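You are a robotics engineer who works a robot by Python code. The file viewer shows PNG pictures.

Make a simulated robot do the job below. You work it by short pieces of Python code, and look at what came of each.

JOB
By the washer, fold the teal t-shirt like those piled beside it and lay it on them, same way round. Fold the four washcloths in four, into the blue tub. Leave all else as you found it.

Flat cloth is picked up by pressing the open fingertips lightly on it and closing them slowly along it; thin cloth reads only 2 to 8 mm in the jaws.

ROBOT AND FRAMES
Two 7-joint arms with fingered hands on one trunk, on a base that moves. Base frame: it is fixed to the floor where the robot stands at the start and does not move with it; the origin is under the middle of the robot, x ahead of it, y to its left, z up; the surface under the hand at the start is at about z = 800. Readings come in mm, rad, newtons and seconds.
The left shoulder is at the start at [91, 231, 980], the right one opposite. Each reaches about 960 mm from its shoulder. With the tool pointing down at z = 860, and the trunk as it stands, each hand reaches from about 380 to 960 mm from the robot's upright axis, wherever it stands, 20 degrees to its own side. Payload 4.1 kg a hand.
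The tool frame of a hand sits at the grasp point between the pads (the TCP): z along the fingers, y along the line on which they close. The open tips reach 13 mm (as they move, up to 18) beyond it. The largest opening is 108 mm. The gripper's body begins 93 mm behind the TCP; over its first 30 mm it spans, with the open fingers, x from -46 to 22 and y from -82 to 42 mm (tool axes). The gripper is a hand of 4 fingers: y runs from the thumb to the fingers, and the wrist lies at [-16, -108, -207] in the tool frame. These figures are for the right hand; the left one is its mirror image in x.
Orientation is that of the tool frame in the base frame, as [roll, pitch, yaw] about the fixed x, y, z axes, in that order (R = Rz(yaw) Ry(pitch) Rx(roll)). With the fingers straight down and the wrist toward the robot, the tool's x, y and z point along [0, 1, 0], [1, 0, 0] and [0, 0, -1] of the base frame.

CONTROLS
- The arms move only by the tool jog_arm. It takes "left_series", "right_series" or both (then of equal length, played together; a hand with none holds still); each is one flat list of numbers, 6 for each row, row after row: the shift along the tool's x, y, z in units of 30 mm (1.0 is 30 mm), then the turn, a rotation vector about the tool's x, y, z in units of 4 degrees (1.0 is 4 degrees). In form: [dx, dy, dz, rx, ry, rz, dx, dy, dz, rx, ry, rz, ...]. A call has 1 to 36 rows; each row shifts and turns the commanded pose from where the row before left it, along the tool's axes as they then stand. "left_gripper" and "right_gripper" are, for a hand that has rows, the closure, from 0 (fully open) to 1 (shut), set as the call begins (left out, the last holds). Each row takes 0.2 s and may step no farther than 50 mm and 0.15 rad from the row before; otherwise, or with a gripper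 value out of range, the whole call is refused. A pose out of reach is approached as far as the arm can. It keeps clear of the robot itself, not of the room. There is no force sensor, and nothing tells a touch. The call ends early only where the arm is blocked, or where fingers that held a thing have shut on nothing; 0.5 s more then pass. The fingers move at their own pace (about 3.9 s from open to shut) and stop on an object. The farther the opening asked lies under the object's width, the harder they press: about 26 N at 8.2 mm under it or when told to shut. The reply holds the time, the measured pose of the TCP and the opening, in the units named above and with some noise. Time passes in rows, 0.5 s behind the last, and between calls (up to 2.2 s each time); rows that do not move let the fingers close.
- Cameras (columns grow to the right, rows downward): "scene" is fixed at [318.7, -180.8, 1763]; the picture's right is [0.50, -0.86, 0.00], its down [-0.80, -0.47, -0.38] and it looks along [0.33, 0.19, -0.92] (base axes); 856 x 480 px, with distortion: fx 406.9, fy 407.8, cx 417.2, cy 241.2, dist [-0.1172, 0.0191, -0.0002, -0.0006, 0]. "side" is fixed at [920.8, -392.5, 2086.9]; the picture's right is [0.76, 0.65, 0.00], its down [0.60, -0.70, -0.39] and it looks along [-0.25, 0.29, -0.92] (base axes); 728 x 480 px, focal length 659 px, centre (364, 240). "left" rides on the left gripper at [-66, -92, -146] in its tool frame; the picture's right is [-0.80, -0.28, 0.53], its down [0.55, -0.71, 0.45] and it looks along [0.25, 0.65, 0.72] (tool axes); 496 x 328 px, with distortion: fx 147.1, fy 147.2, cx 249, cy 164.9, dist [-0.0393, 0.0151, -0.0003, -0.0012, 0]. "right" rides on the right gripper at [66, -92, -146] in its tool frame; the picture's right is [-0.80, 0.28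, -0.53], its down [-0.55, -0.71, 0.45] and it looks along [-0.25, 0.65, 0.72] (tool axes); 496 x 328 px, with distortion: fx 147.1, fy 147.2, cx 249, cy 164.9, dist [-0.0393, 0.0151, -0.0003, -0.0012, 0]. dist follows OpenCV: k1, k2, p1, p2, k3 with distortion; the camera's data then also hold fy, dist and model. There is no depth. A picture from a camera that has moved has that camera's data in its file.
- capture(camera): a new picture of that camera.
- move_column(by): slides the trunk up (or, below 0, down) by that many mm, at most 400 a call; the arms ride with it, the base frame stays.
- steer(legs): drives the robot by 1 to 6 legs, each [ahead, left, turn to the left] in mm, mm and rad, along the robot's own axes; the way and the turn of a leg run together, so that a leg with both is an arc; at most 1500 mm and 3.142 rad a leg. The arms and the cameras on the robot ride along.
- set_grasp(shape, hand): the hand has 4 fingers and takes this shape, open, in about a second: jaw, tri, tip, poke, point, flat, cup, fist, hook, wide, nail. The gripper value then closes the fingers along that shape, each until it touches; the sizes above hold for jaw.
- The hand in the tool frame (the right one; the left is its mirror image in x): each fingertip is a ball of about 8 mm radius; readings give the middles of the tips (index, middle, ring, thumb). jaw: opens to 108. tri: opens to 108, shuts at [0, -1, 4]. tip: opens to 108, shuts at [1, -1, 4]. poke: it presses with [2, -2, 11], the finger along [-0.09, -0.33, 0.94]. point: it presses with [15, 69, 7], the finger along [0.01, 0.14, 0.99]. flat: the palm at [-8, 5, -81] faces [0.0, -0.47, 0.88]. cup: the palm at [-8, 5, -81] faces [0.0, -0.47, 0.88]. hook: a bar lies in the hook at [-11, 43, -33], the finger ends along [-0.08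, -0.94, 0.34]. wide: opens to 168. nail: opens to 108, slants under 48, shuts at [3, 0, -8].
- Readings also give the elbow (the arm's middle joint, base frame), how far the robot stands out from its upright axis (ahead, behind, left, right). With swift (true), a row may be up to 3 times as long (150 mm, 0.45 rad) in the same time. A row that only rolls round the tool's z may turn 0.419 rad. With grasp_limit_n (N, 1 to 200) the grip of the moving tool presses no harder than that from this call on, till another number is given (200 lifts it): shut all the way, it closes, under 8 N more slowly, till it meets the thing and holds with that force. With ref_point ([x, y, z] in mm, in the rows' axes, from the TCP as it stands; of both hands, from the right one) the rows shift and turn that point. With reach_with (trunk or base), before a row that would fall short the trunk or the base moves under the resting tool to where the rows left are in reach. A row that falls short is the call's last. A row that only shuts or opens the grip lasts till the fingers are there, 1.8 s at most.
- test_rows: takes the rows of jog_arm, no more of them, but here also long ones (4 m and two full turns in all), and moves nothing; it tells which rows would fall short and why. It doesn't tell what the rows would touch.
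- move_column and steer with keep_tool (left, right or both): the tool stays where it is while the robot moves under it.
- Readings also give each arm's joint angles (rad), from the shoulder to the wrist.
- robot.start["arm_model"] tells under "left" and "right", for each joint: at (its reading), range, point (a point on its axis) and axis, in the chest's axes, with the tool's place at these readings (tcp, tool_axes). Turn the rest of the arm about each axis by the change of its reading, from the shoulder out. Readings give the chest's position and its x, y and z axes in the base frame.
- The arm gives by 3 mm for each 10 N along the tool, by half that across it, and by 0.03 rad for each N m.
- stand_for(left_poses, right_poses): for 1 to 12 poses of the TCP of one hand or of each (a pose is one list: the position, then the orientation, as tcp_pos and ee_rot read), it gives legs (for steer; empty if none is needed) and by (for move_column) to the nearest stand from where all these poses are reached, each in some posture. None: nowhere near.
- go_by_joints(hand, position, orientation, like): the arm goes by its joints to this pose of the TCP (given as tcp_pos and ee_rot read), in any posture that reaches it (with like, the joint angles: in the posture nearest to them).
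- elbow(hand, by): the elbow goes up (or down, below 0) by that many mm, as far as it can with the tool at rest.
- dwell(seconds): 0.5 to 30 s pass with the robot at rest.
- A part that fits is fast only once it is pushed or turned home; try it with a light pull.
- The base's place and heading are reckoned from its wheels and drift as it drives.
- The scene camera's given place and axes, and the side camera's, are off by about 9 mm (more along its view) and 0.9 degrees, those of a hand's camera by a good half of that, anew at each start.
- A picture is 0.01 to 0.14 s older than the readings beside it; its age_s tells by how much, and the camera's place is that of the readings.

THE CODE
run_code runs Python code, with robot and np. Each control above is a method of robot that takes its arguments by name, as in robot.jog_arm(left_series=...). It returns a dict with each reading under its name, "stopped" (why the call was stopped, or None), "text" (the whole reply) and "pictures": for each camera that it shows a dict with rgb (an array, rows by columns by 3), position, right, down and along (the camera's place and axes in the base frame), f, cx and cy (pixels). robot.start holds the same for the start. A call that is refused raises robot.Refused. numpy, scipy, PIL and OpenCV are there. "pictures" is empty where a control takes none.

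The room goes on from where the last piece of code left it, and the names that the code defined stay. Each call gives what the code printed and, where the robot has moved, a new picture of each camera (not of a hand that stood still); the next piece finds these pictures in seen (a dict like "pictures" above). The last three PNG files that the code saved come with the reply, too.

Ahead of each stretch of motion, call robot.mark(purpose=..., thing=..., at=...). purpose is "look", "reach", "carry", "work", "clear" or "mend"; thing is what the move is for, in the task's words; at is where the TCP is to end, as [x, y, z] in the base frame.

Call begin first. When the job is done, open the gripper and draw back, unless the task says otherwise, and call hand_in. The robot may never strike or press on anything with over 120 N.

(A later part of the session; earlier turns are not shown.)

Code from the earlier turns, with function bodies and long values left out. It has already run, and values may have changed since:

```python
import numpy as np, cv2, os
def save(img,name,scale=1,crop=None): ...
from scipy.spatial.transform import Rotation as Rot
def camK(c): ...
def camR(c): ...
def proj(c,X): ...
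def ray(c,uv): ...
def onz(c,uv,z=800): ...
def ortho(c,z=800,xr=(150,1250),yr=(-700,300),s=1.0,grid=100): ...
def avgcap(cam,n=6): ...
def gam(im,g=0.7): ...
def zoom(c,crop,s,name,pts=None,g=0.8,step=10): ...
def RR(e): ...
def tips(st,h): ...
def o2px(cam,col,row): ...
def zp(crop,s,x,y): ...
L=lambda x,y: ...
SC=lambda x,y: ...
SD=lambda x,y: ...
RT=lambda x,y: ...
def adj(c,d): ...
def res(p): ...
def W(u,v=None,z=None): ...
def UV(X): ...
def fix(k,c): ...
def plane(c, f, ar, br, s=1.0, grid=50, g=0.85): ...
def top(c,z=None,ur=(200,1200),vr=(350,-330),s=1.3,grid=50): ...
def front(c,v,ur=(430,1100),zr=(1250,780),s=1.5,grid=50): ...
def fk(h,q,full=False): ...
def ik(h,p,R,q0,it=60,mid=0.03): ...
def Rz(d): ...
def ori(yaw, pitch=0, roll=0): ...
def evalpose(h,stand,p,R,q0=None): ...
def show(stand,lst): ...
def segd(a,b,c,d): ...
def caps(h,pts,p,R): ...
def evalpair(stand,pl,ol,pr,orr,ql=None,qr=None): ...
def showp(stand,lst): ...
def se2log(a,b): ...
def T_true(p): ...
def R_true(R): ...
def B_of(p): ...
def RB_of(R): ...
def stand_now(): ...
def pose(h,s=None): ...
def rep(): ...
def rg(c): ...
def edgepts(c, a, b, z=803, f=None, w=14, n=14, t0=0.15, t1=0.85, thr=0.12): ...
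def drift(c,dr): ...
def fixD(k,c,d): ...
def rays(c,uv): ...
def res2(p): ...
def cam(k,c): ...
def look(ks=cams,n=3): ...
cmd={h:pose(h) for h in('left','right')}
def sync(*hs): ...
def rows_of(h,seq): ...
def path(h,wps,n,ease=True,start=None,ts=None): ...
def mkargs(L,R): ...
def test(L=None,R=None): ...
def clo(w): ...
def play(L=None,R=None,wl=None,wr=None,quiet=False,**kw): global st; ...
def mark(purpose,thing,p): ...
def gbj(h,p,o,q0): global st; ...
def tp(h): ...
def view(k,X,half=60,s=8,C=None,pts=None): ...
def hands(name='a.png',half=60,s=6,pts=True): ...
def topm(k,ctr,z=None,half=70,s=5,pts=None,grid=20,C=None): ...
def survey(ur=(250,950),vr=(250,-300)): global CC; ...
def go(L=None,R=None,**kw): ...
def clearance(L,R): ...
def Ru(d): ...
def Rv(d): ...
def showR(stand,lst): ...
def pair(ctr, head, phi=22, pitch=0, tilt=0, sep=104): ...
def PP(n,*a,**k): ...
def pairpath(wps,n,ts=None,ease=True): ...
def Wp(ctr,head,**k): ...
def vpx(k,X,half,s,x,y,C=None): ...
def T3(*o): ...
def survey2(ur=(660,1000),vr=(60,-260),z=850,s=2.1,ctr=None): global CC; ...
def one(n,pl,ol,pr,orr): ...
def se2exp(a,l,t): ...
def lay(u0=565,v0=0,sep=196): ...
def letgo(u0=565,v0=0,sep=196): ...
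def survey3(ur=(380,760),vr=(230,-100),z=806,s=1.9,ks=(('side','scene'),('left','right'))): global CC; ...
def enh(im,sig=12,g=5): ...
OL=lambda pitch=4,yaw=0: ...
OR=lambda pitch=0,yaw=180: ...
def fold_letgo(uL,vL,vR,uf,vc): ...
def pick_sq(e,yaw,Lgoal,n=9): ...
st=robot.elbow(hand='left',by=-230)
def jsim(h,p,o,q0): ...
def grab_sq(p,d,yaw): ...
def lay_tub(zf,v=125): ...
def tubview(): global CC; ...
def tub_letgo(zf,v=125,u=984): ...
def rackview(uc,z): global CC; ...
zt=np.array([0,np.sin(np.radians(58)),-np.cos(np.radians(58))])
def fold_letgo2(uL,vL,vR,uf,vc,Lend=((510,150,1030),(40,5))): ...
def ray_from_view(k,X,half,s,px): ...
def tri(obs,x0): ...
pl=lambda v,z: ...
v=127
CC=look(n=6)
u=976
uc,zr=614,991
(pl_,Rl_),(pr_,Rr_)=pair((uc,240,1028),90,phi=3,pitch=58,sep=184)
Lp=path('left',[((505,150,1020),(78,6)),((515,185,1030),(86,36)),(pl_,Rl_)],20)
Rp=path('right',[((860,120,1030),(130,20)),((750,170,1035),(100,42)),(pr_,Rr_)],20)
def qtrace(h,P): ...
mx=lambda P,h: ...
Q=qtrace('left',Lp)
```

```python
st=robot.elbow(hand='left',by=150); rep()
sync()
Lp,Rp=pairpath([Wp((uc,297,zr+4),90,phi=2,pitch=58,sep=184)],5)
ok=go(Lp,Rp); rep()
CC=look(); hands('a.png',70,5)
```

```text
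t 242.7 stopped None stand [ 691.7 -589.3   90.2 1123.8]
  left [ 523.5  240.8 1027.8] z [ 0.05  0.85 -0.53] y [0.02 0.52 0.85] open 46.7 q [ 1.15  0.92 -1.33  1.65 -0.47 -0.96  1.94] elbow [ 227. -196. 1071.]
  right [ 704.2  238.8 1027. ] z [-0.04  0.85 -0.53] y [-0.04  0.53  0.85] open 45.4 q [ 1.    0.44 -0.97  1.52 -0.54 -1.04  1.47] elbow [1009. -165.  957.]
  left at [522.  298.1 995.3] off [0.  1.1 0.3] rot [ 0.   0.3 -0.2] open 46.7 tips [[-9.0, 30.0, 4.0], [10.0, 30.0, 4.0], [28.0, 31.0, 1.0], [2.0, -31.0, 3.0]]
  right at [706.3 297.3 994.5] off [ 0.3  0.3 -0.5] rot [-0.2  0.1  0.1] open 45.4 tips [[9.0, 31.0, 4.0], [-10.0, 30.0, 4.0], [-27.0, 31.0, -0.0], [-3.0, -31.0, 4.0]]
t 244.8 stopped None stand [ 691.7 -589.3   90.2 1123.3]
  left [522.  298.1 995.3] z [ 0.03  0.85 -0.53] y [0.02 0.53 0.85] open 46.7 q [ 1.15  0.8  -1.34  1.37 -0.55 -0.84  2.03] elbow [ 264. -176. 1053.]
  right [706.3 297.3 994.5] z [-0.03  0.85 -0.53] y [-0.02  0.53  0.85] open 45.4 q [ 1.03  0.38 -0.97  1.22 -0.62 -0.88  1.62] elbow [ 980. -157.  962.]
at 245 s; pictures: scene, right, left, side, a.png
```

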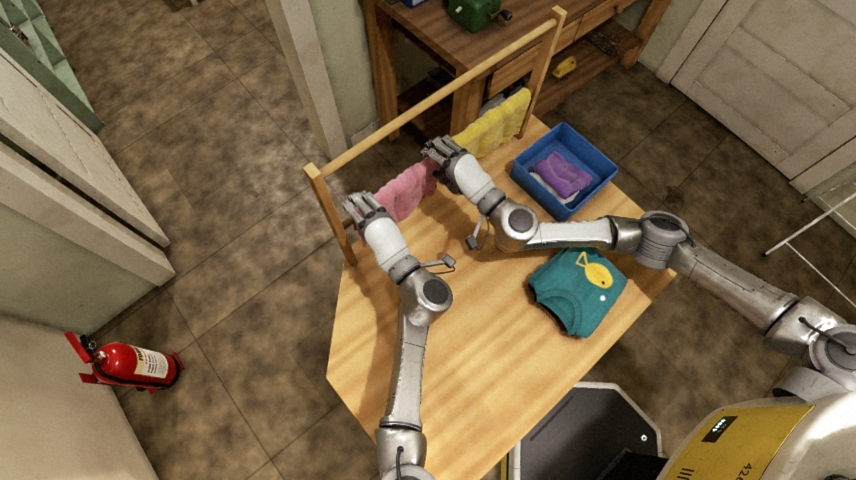

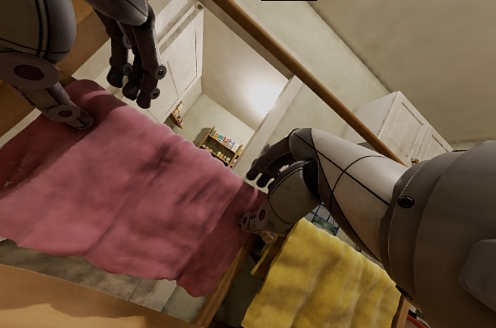

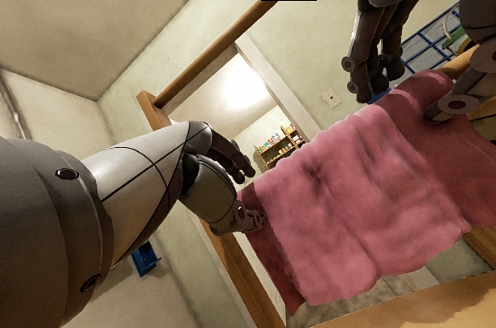

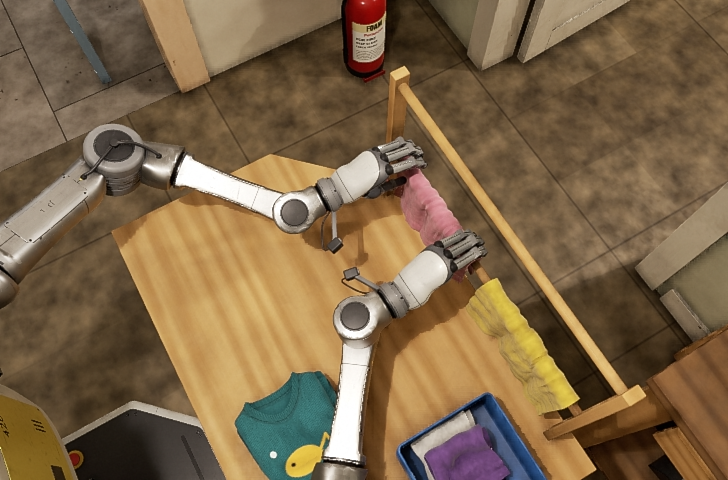

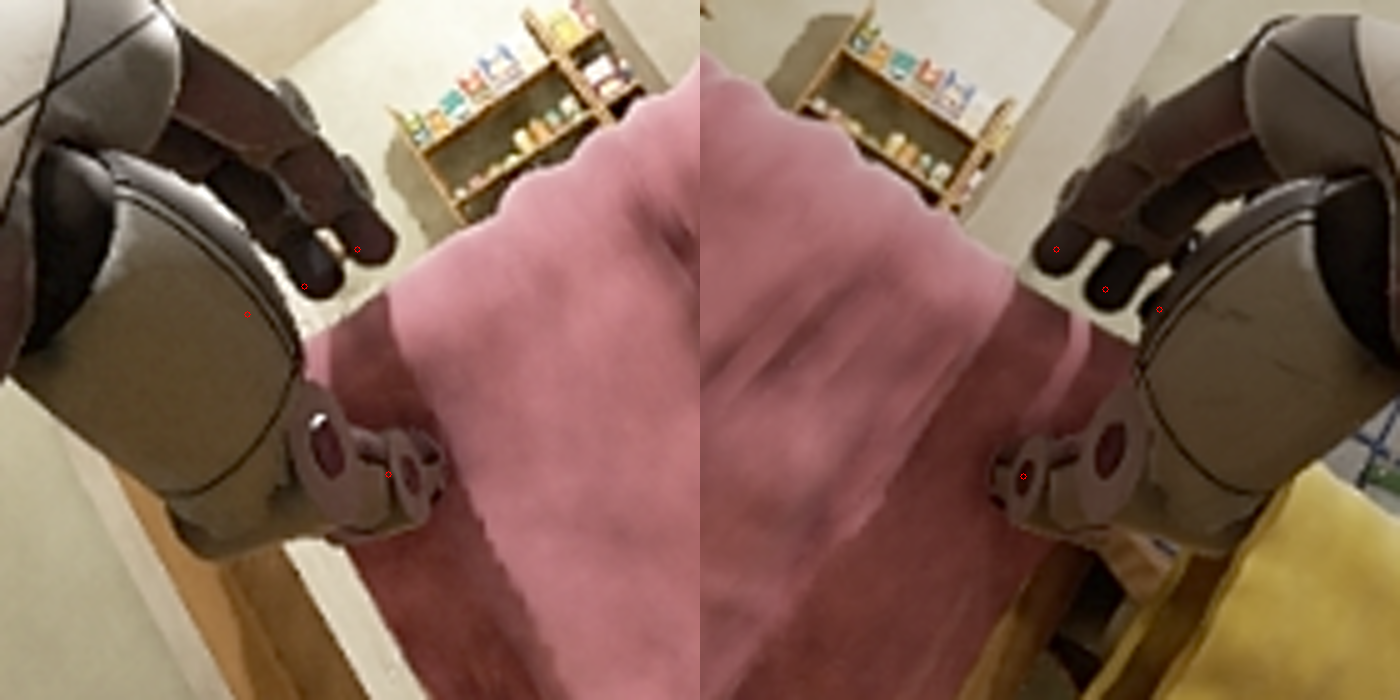

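```python
mark('carry','pink washcloth',(467,29,824))
go([cmd['left']]*5,[cmd['right']]*5,wl=0,wr=0,grasp_limit_n=8)
c=np.array([uc,297,zr+5.])-24*zt
Lp,Rp=pairpath([Wp(c,90,phi=2,pitch=58,sep=184)],12,ease=False)
go(Lp,Rp,wl=0,wr=0); rep()
CC=look(); hands('a.png',70,5)
```

```text
left at [522.  297.3 997.5] off [-0.   0.3  2.5] rot [ 0.1  0.3 -0.2] open 8.3 tips [[-8.0, 14.0, 7.0], [10.0, 13.0, 6.0], [29.0, 12.0, 1.0], [2.0, -22.0, 3.0]]
  right at [706.7 296.5 997.7] off [ 0.7 -0.5  2.7] rot [0.  0.1 0.2] open 9.0 tips [[9.0, 14.0, 5.0], [-9.0, 15.0, 6.0], [-27.0, 12.0, 2.0], [-1.0, -19.0, 4.0]]
  left at [ 522.3  278.1 1008.9] off [0.3 1.5 0.2] rot [ 0.   0.3 -0.2] open 4.8 tips [[-8.0, 6.0, 4.0], [10.0, 8.0, 4.0], [28.0, 4.0, 0.0], [-1.0, -12.0, 2.0]]
  right at [ 706.4  277.3 1008.4] off [ 0.4  0.6 -0.3] rot [-0.2  0.1  0.1] open 1.6 tips [[8.0, 6.0, 5.0], [-10.0, 8.0, 5.0], [-27.0, 6.0, 0.0], [1.0, -13.0, 3.0]]
t 251.4 stopped None stand [ 691.7 -589.3   90.2 1124.5]
  left [ 522.3  278.1 1008.9] z [ 0.03  0.85 -0.53] y [0.03 0.53 0.85] open 4.8 q [ 1.15  0.84 -1.33  1.48 -0.51 -0.89  1.97] elbow [ 251. -183. 1059.]
  right [ 706.4  277.3 1008.4] z [-0.03  0.85 -0.53] y [-0.02  0.53  0.85] open 1.6 q [ 1.02  0.4  -0.98  1.33 -0.58 -0.95  1.57] elbow [ 992. -159.  963.]
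at 252 s; pictures: scene, right, left, side, a.png
```

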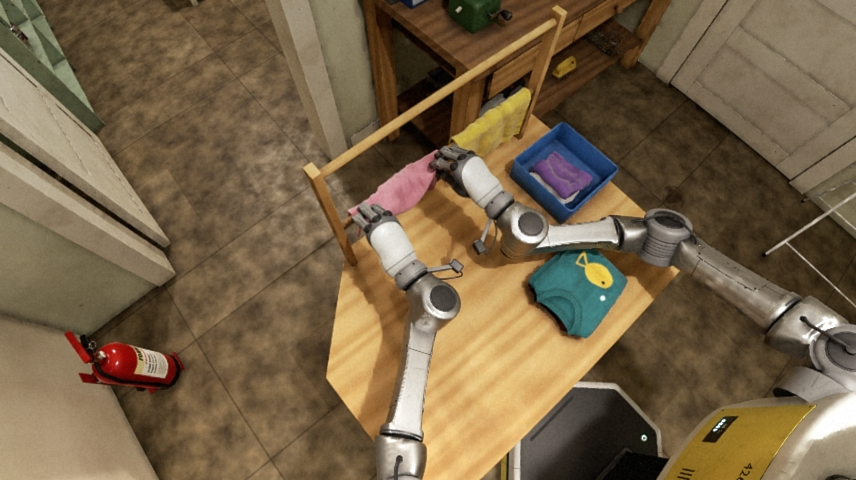

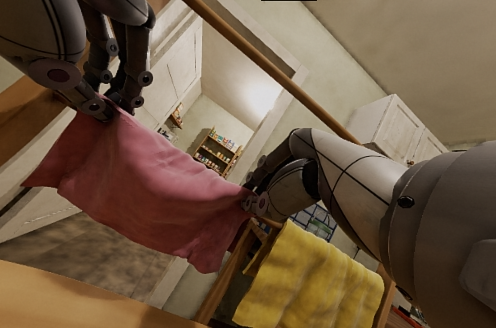

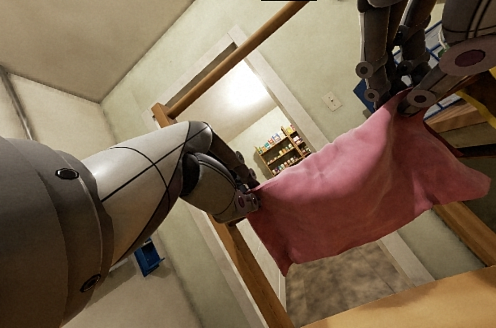

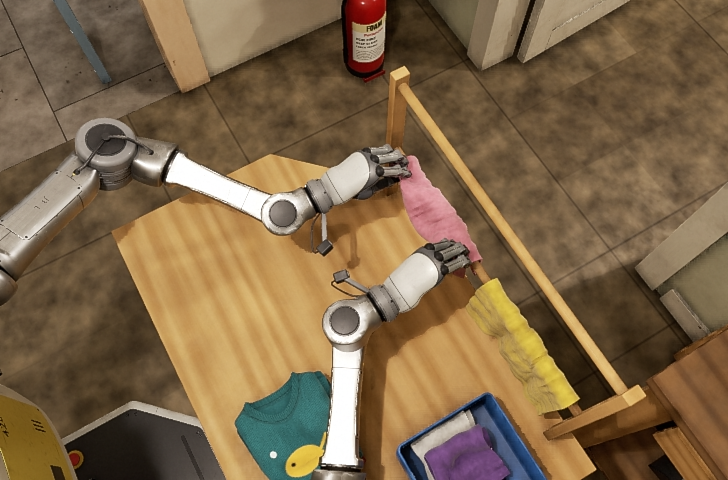

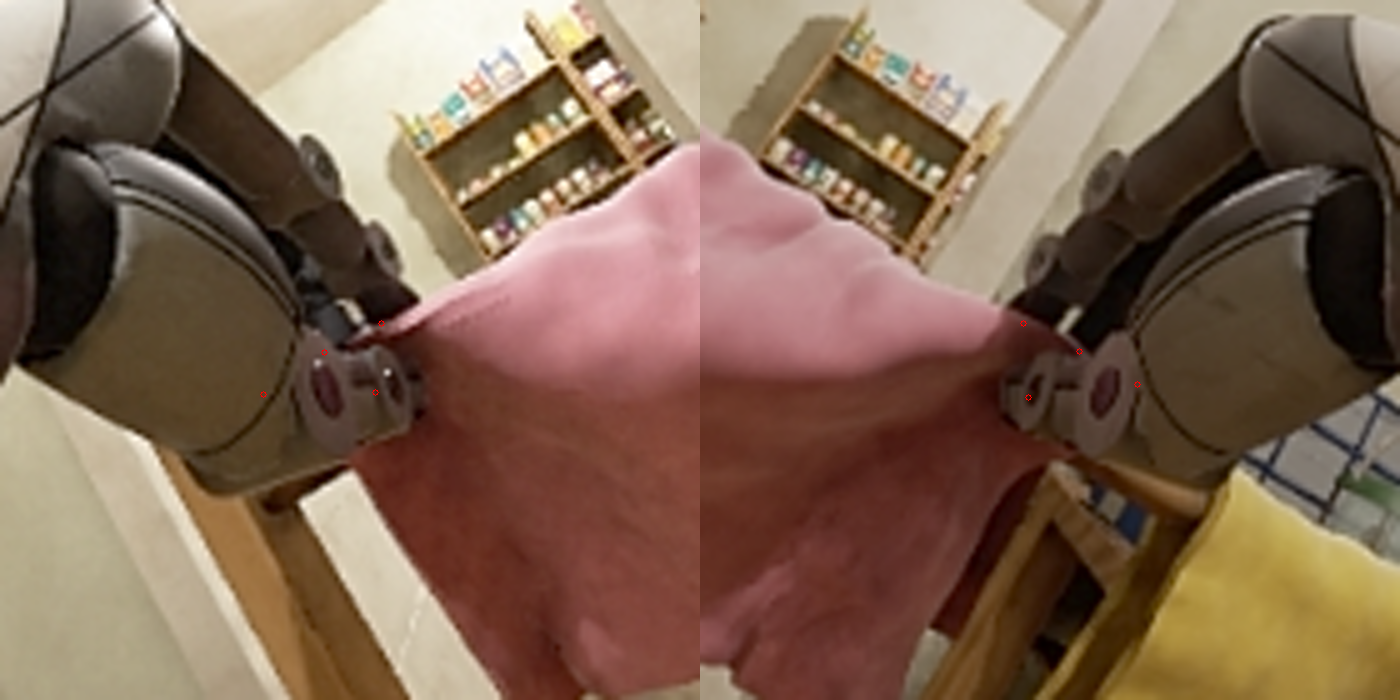

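```python
Lp,Rp=pairpath([Wp((uc,225,zr+54),90,phi=2,pitch=54,sep=188),Wp((595,160,1032),90,phi=3,pitch=42,sep=192),Wp((570,165,995),90,phi=4,pitch=30,sep=194)],14)
print(mx(Lp,'left'),clearance(Lp,Rp))
ok=go(Lp,Rp,wl=0,wr=0,grasp_limit_n=14); rep()
CC=look(); save(np.vstack([np.hstack([front(CC[k],165,(400,760),(1050,810),1.9,20) for k in ks]) for ks in (('left','right'),)]),'b.png')
```

```text
(np.float64(23.57209764230625), np.float64(0.055865372490237555)) [29. 30. 30. 31. 32. 35. 37. 40. 42. 44. 45. 46. 47. 48.]
  left at [473.2 166.4 995.8] off [0.2 1.4 0.8] rot [0.1 0.3 0. ] open 1.3 tips [[-10.0, 5.0, 4.0], [10.0, 7.0, 5.0], [28.0, 2.0, -2.0], [-1.0, -12.0, 4.0]]
  right at [666.8 165.6 994.7] off [-0.2  0.6 -0.3] rot [ 0.2  0.1 -0.1] open 0.0 tips [[8.0, 6.0, 4.0], [-10.0, 7.0, 4.0], [-27.0, 3.0, -1.0], [1.0, -10.0, 4.0]]
t 255.2 stopped None stand [ 691.7 -589.3   90.2 1124.1]
  left [473.2 166.4 995.8] z [ 0.03  0.5  -0.87] y [0.06 0.86 0.5 ] open 1.3 q [ 1.27  1.16 -1.4   1.98  0.25 -0.97  1.6 ] elbow [ 173. -237. 1146.]
  right [666.8 165.6 994.7] z [-0.03  0.5  -0.86] y [-0.06  0.86  0.5 ] open 0.0 q [ 1.07  0.38 -0.92  1.75  0.04 -1.46  1.18] elbow [ 980. -150.  976.]
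at 257 s; pictures: scene, right, left, side, b.png
```

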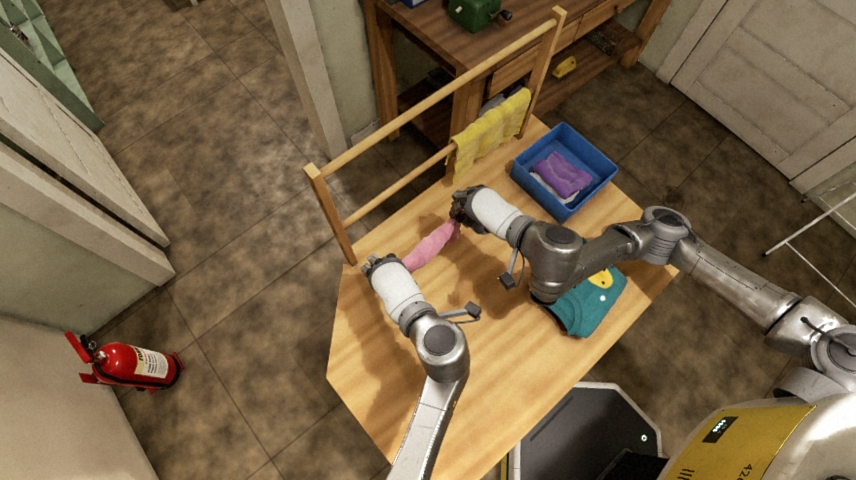

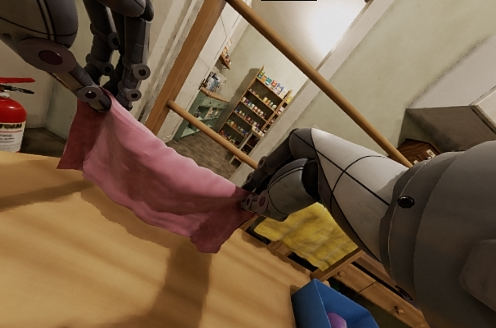

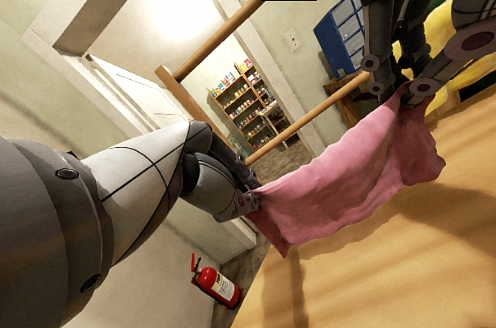

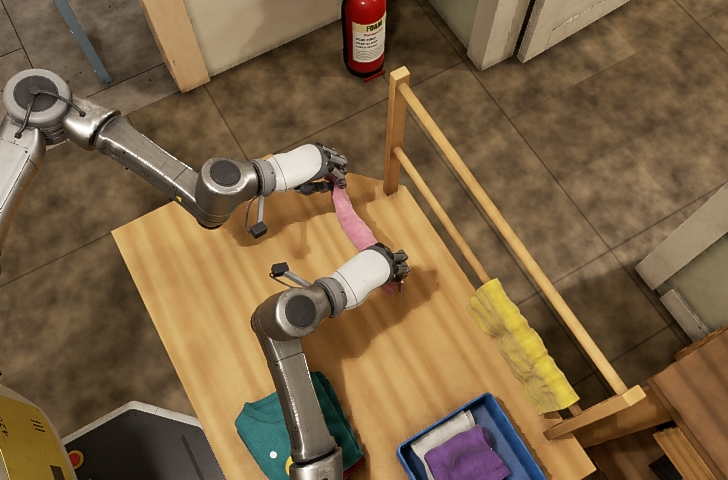

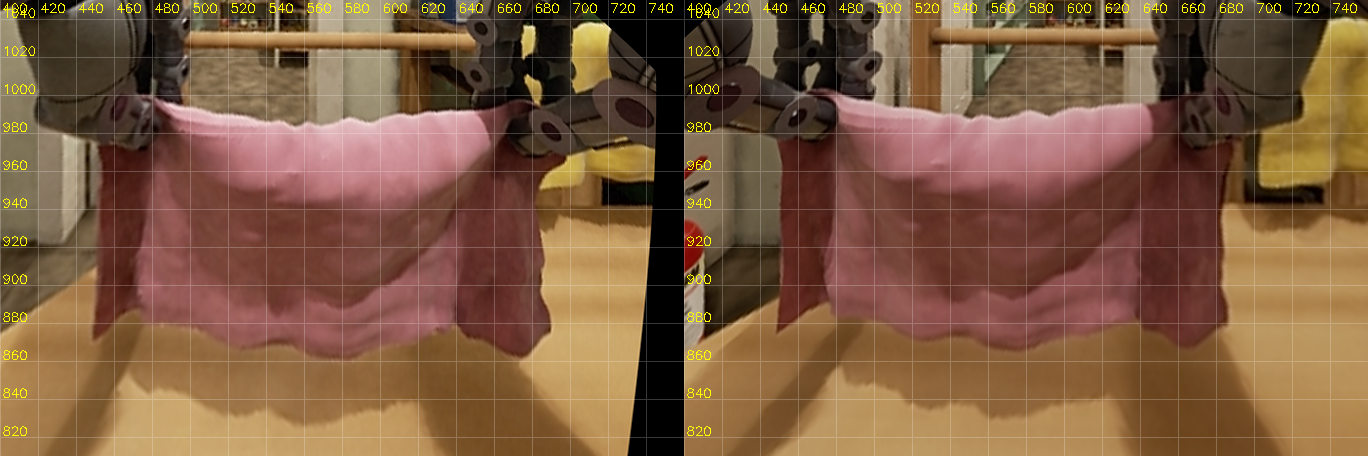

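```python
mark('work','fold pink washcloth',(467,29,824))
st=robot.elbow(hand='right',by=100); rep()
if T_true(st['right_elbow'])[2]>1040:
    ok=lay(565,25,196); rep()
    survey3((380,760),(250,-80))
```

```text
t 257.9 stopped None stand [ 691.7 -589.3   90.2 1124.4]
  left [473.  166.5 995.3] z [ 0.03  0.5  -0.87] y [0.06 0.87 0.5 ] open 1.3 q [ 1.27  1.16 -1.4   1.98  0.26 -0.97  1.6 ] elbow [ 174. -238. 1146.]
  right [666.9 165.9 994.9] z [-0.04  0.5  -0.86] y [-0.06  0.86  0.5 ] open 0.0 q [ 1.3   0.57 -1.27  1.79  0.22 -1.4   1.53] elbow [1021. -128. 1076.]
  left at [466.5  30.2 825. ] off [-0.5  1.2  1. ] rot [-0.3  0.1  0.1] open 0.0 tips [[-9.0, 4.0, 5.0], [11.0, 6.0, 5.0], [28.0, 2.0, -2.0], [-1.0, -12.0, 4.0]]
  right at [663.2  29.5 824.3] off [0.2 0.5 0.3] rot [0.2 0.  0.3] open 0.0 tips [[8.0, 6.0, 5.0], [-11.0, 8.0, 6.0], [-27.0, 3.0, -1.0], [1.0, -10.0, 4.0]]
t 261.4 stopped None stand [ 691.7 -589.3   90.2 1124.6]
  left [466.5  30.2 825. ] z [ 0.04  0.57 -0.82] y [0.06 0.82 0.57] open 0.0 q [ 0.78  1.14 -1.44  2.14 -0.44 -1.12  1.87] elbow [ 140. -307. 1023.]
  right [663.2  29.5 824.3] z [-0.04  0.58 -0.82] y [-0.06  0.81  0.58] open 0.0 q [ 0.97  0.5  -1.53  1.95 -0.3  -1.58  1.75] elbow [1032. -180.  944.]
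at 262 s; pictures: scene, right, left, side, b.png
```

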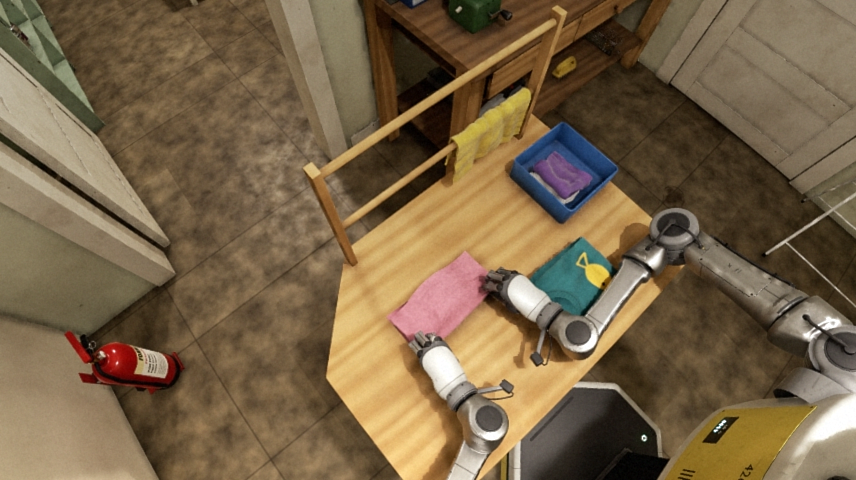

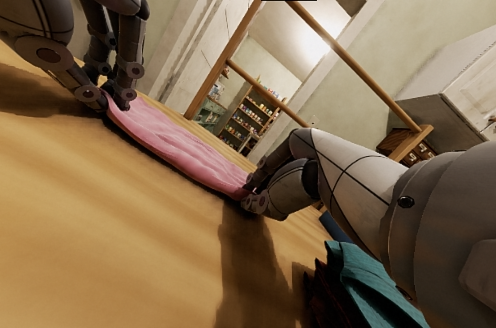

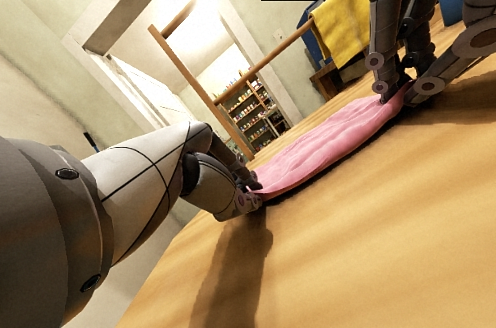

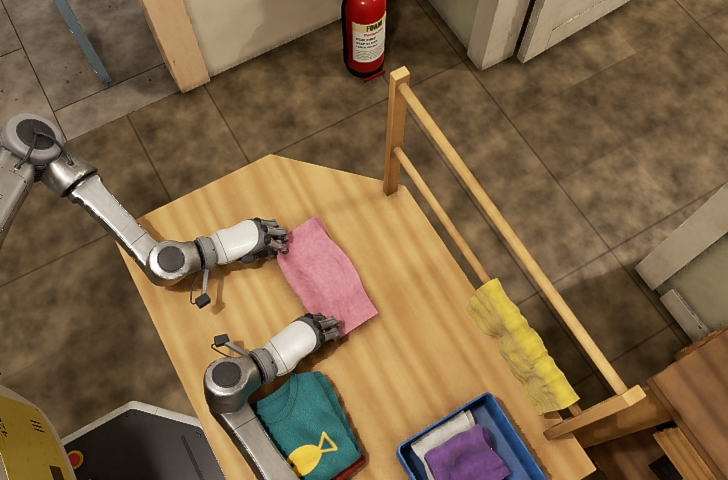

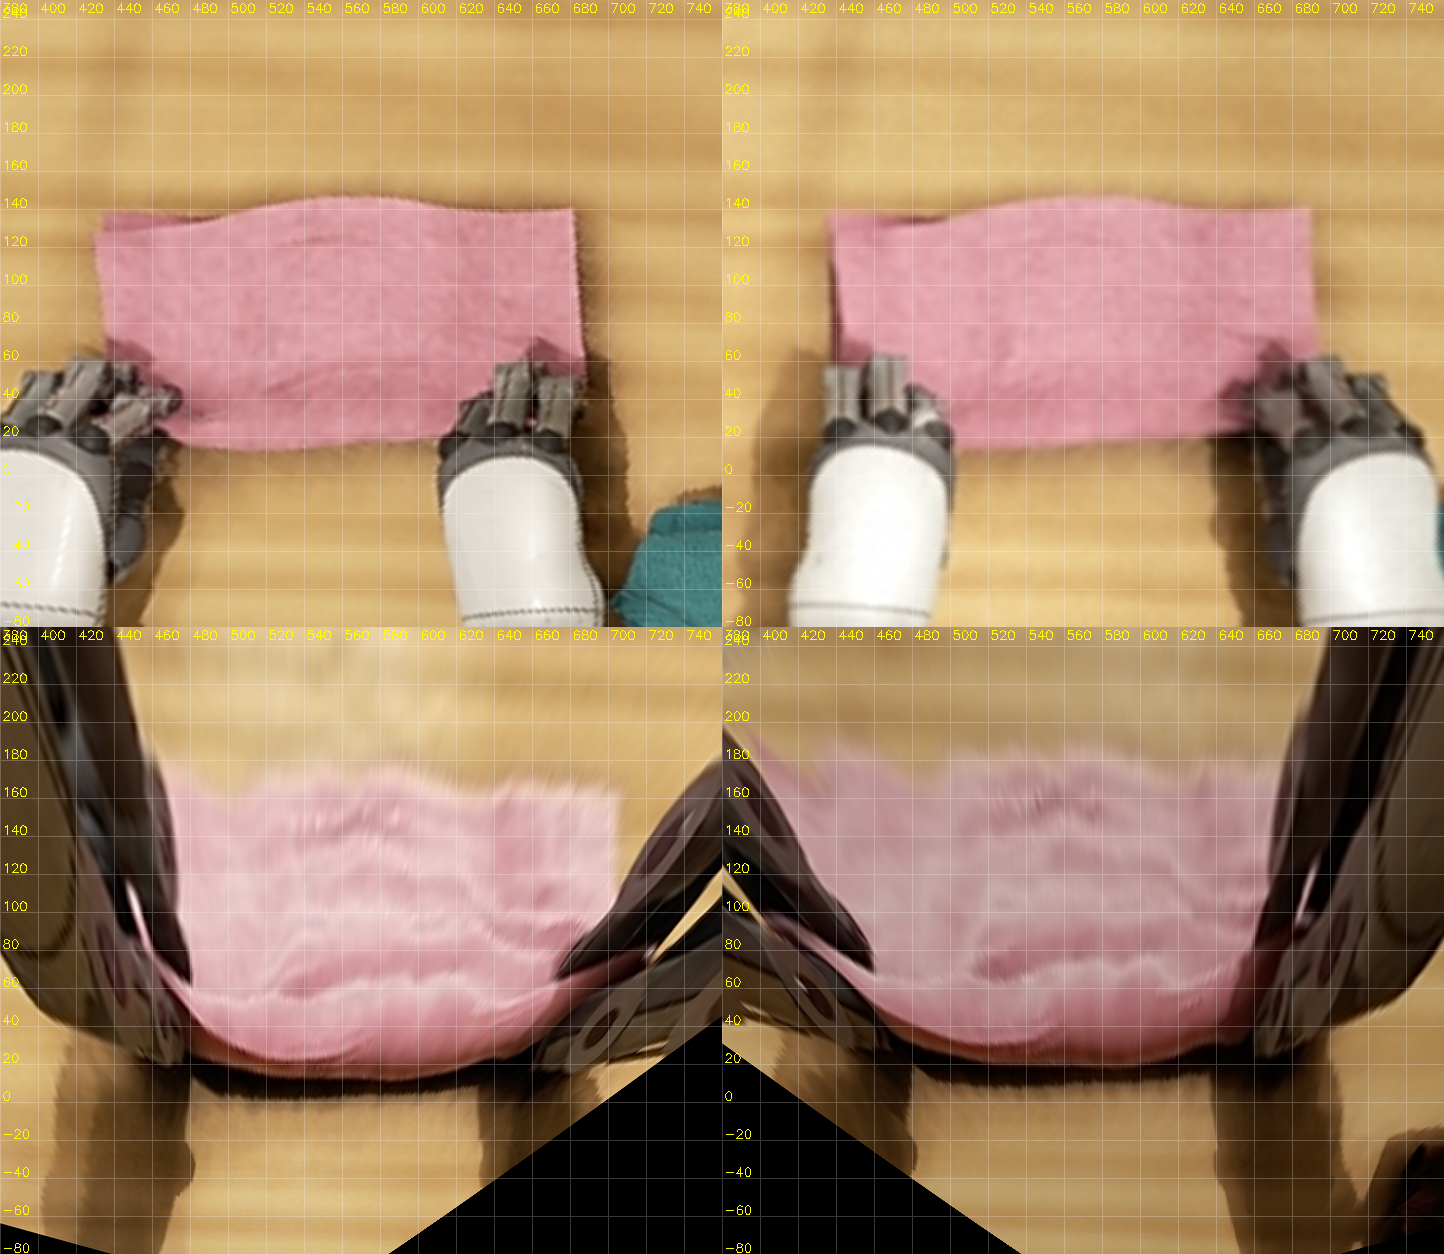

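```python
mark('reach','pink washcloth',(446,116,813))
vL,vR=116,31
Lp,Rp=letgo(565,25,196)
Lp+=path('left',[((440,-3,886),(58,0)),((427,vL-22,890),OL(2,22)),((446,vL,846),OL())],16,start=Lp[-1],ease=False)
Rp+=path('right',[((660,-12,900),(117,0)),((570,vR-25,897),OR(0,155)),((457,vR,848),OR())],16,start=Rp[-1],ease=False)
print(mx(Lp,'left'),mx(Rp,'right'),clearance(Lp,Rp))
ok=go(Lp,Rp,wl=32,wr=32); rep()
survey3((380,760),(250,-80))
```

```text
(np.float64(18.152116382144918), np.float64(0.09817477042468102)) (np.float64(32.75542494527023), np.float64(0.09817477042468102)) [ 50.  49.  49.  48.  46.  45.  43.  42.  67.  93. 118. 142. 139. 129. 117. 104.  93.  83.  75.  67.  55.  46.  39.  40.]
  left at [446.  117.3 847.7] off [-0.   1.3  1.7] rot [-0.2  0.4 -0.2] open 33.6 tips [[-9.0, 24.0, 4.0], [10.0, 24.0, 4.0], [28.0, 24.0, -0.0], [2.0, -24.0, 3.0]]
  right at [457.6  31.6 848.6] off [0.6 0.6 0.6] rot [ 0.   0.1 -0.1] open 32.6 tips [[9.0, 24.0, 4.0], [-10.0, 24.0, 4.0], [-26.0, 24.0, 0.0], [-1.0, -24.0, 3.0]]
t 267.1 stopped None stand [ 691.7 -589.3   90.2 1123.2]
  left [446.  117.3 847.7] z [ 0.06 -0.16 -0.99] y [1.   0.01 0.06] open 33.6 q [ 1.31  0.86 -1.24  1.06  2.27 -1.34 -1.19] elbow [ 259. -168. 1117.]
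  right [457.6  31.6 848.6] z [-0.    0.1  -0.99] y [-1.  0.  0.] open 32.6 q [ 1.38  0.22 -1.24  1.4   1.36 -0.92 -0.18] elbow [ 881. -120. 1064.]
at 267 s; pictures: scene, right, left, side, b.png
```

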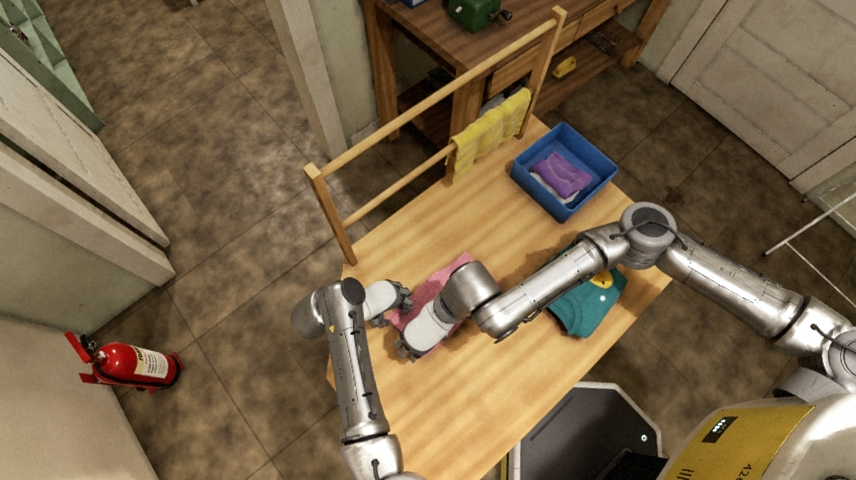

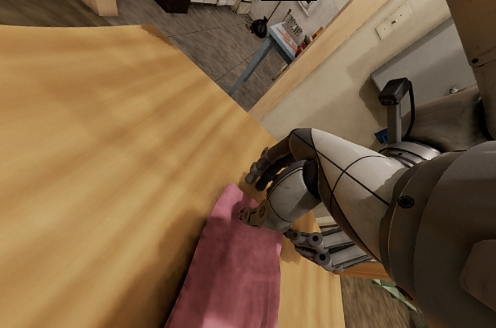

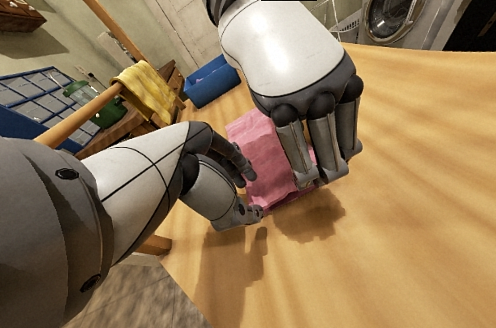

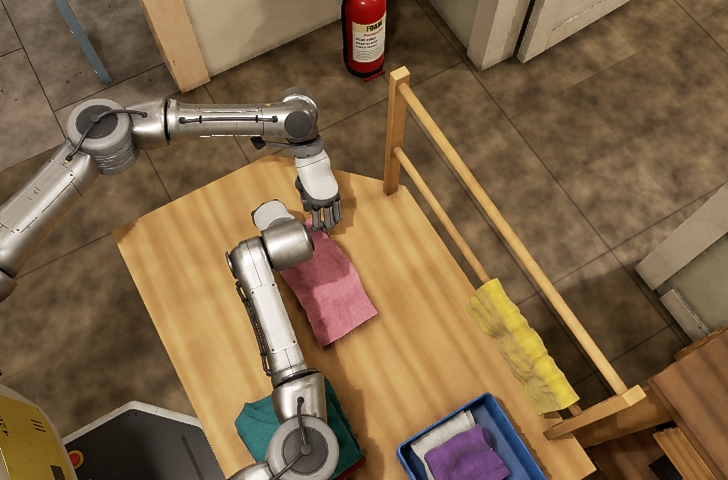

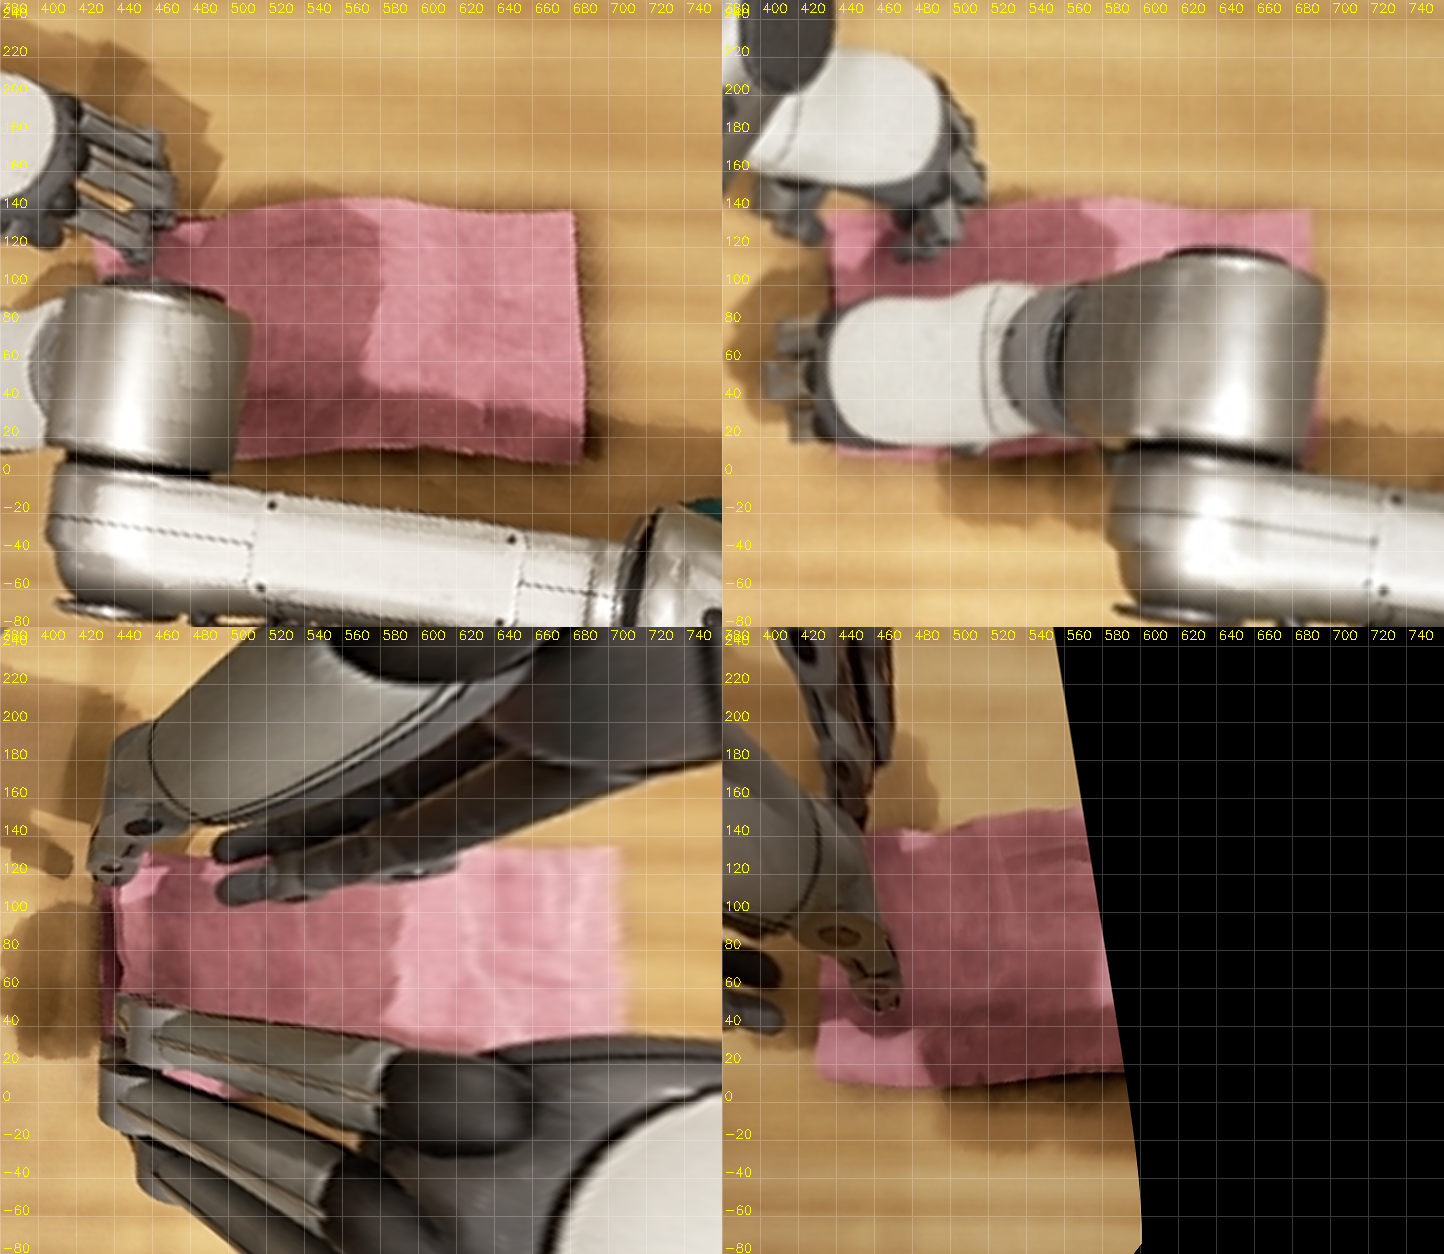

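```python
vL,vR=115,26
go(path('left',[((447,vL,813),OL())],4),path('right',[((452,vR,813),OR())],4))
for h in('left','right'): print(np.round(tp(h)).tolist())
mark('work','fold pink washcloth',(668,vL-4,834))
Lp=path('left',[((466,vL,813),OL())],5,ease=False); Rp=path('right',[((466,vR,813),OR())],5,ease=False)
Lp+=[Lp[-1]]*3; Rp+=[Rp[-1]]*3
ok=go(Lp,Rp,wl=0,wr=0,grasp_limit_n=14); rep()
CC=look(); hands('a.png',70,5)
```

```text
left at [447.6 116.4 816.3] off [0.6 1.4 3.3] rot [-0.1  0.1 -0.2] open 33.3 tips [[-9.0, 23.0, 4.0], [10.0, 24.0, 2.0], [28.0, 24.0, -0.0], [2.0, -24.0, 3.0]]
  right at [451.9  27.7 816.7] off [-0.1  1.7  3.7] rot [0.2 0.  0. ] open 33.9 tips [[9.0, 24.0, 4.0], [-10.0, 24.0, 4.0], [-26.0, 24.0, 0.0], [-1.0, -25.0, 3.0]]
[[471.0, 107.0, 816.0], [471.0, 126.0, 814.0], [471.0, 144.0, 814.0], [424.0, 118.0, 811.0]]
[[428.0, 19.0, 811.0], [428.0, 38.0, 813.0], [428.0, 54.0, 819.0], [477.0, 29.0, 814.0]]
  left at [466.3 116.  817. ] off [0.3 1.  4. ] rot [-0.1  0.1 -0.1] open 0.3 tips [[-9.0, 3.0, 4.0], [10.0, 6.0, 3.0], [29.0, 0.0, -1.0], [0.0, -17.0, 4.0]]
  right at [466.   27.4 818.1] off [0.  1.4 5.1] rot [ 0.2  0.2 -0. ] open 0.0 tips [[9.0, 4.0, 4.0], [-9.0, 5.0, 5.0], [-26.0, -0.0, -0.0], [-0.0, -13.0, 4.0]]
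t 270.5 stopped None stand [ 691.8 -589.2   90.2 1124.2]
  left [466.3 116.  817. ] z [ 0.07 -0.16 -0.99] y [1.   0.01 0.07] open 0.3 q [ 1.28  0.82 -1.25  1.05  2.26 -1.28 -1.2 ] elbow [ 270. -163. 1100.]
  right [466.   27.4 818.1] z [-0.    0.11 -0.99] y [-1.  0.  0.] open 0.0 q [ 1.33  0.22 -1.26  1.42  1.31 -0.89 -0.18] elbow [ 889. -124. 1043.]
at 270 s; pictures: scene, right, left, side, a.png
```

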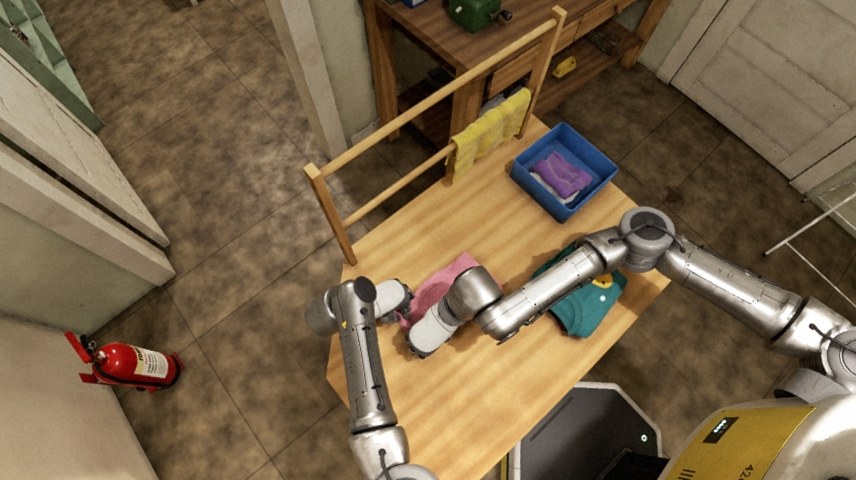

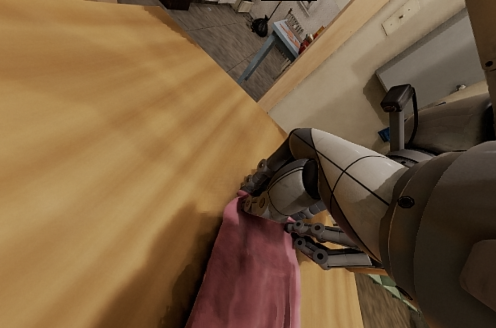

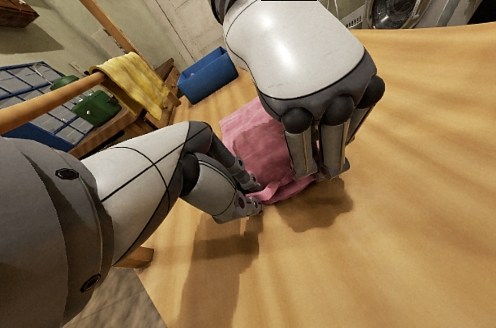

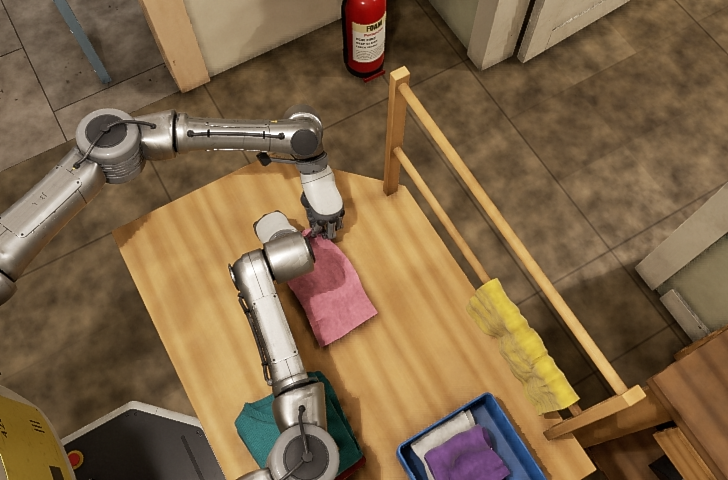

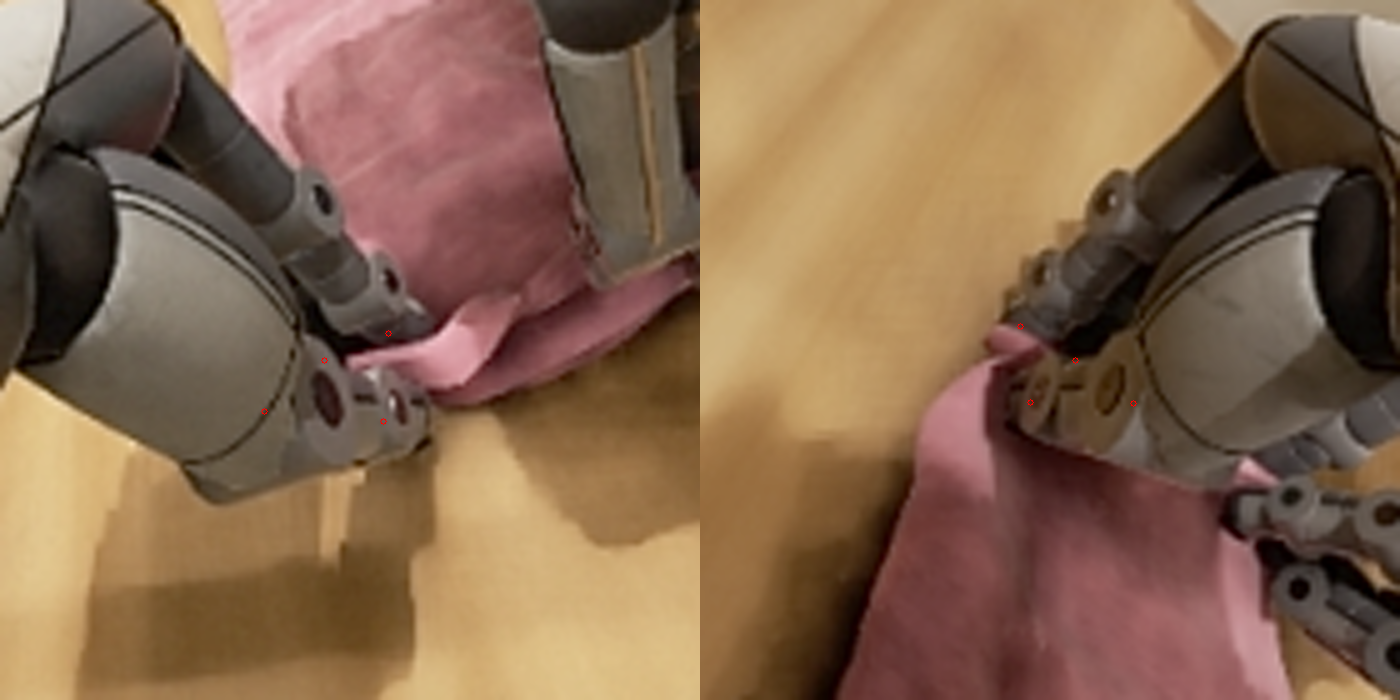

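```python
ts=[0,.16,.42,.72,1]
LA=path('left',[((474,vL,840),OL(4)),((525,vL,888),OL(-3)),((610,vL,876),OL(-15)),((668,vL,834),OL(-22))],16,ts=ts)
RA=path('right',[((474,vR,840),OR(0)),((525,vR,888),OR(4)),((610,vR,876),OR(10)),((668,vR,834),OR(12))],16,ts=ts)
ok=go(LA[:5],RA[:5],wl=0,wr=0); rep()
CC=look(n=5); P=pose('left')[0]
save(np.hstack([view('left',(P[0],80,P[2]-15),58,6),view('right',(P[0],60,P[2]-15),58,6)]),'a.png')
```

```text
left at [490.3 116.1 864.8] off [0.6 1.1 0.5] rot [-0.3  0.2 -0.1] open 0.0 tips [[-10.0, 4.0, 5.0], [10.0, 4.0, 5.0], [29.0, 0.0, -1.0], [-0.0, -14.0, 4.0]]
  right at [490.6  26.9 864.4] off [0.9 0.9 0.1] rot [ 0.  -0.1 -0.1] open 0.0 tips [[8.0, 4.0, 5.0], [-10.0, 5.0, 5.0], [-27.0, 2.0, 1.0], [-1.0, -12.0, 4.0]]
t 272.7 stopped None stand [ 691.7 -589.3   90.2 1124.4]
  left [490.3 116.1 864.8] z [ 0.02 -0.16 -0.99] y [1.   0.   0.02] open 0.0 q [ 1.36  0.84 -1.26  1.16  2.22 -1.29 -1.06] elbow [ 273. -161. 1130.]
  right [490.6  26.9 864.4] z [-0.03  0.1  -0.99] y [-1.   -0.    0.03] open 0.0 q [ 1.36  0.32 -1.22  1.54  1.35 -0.92 -0.14] elbow [ 923. -117. 1067.]
at 273 s; pictures: scene, right, left, side, a.png
```

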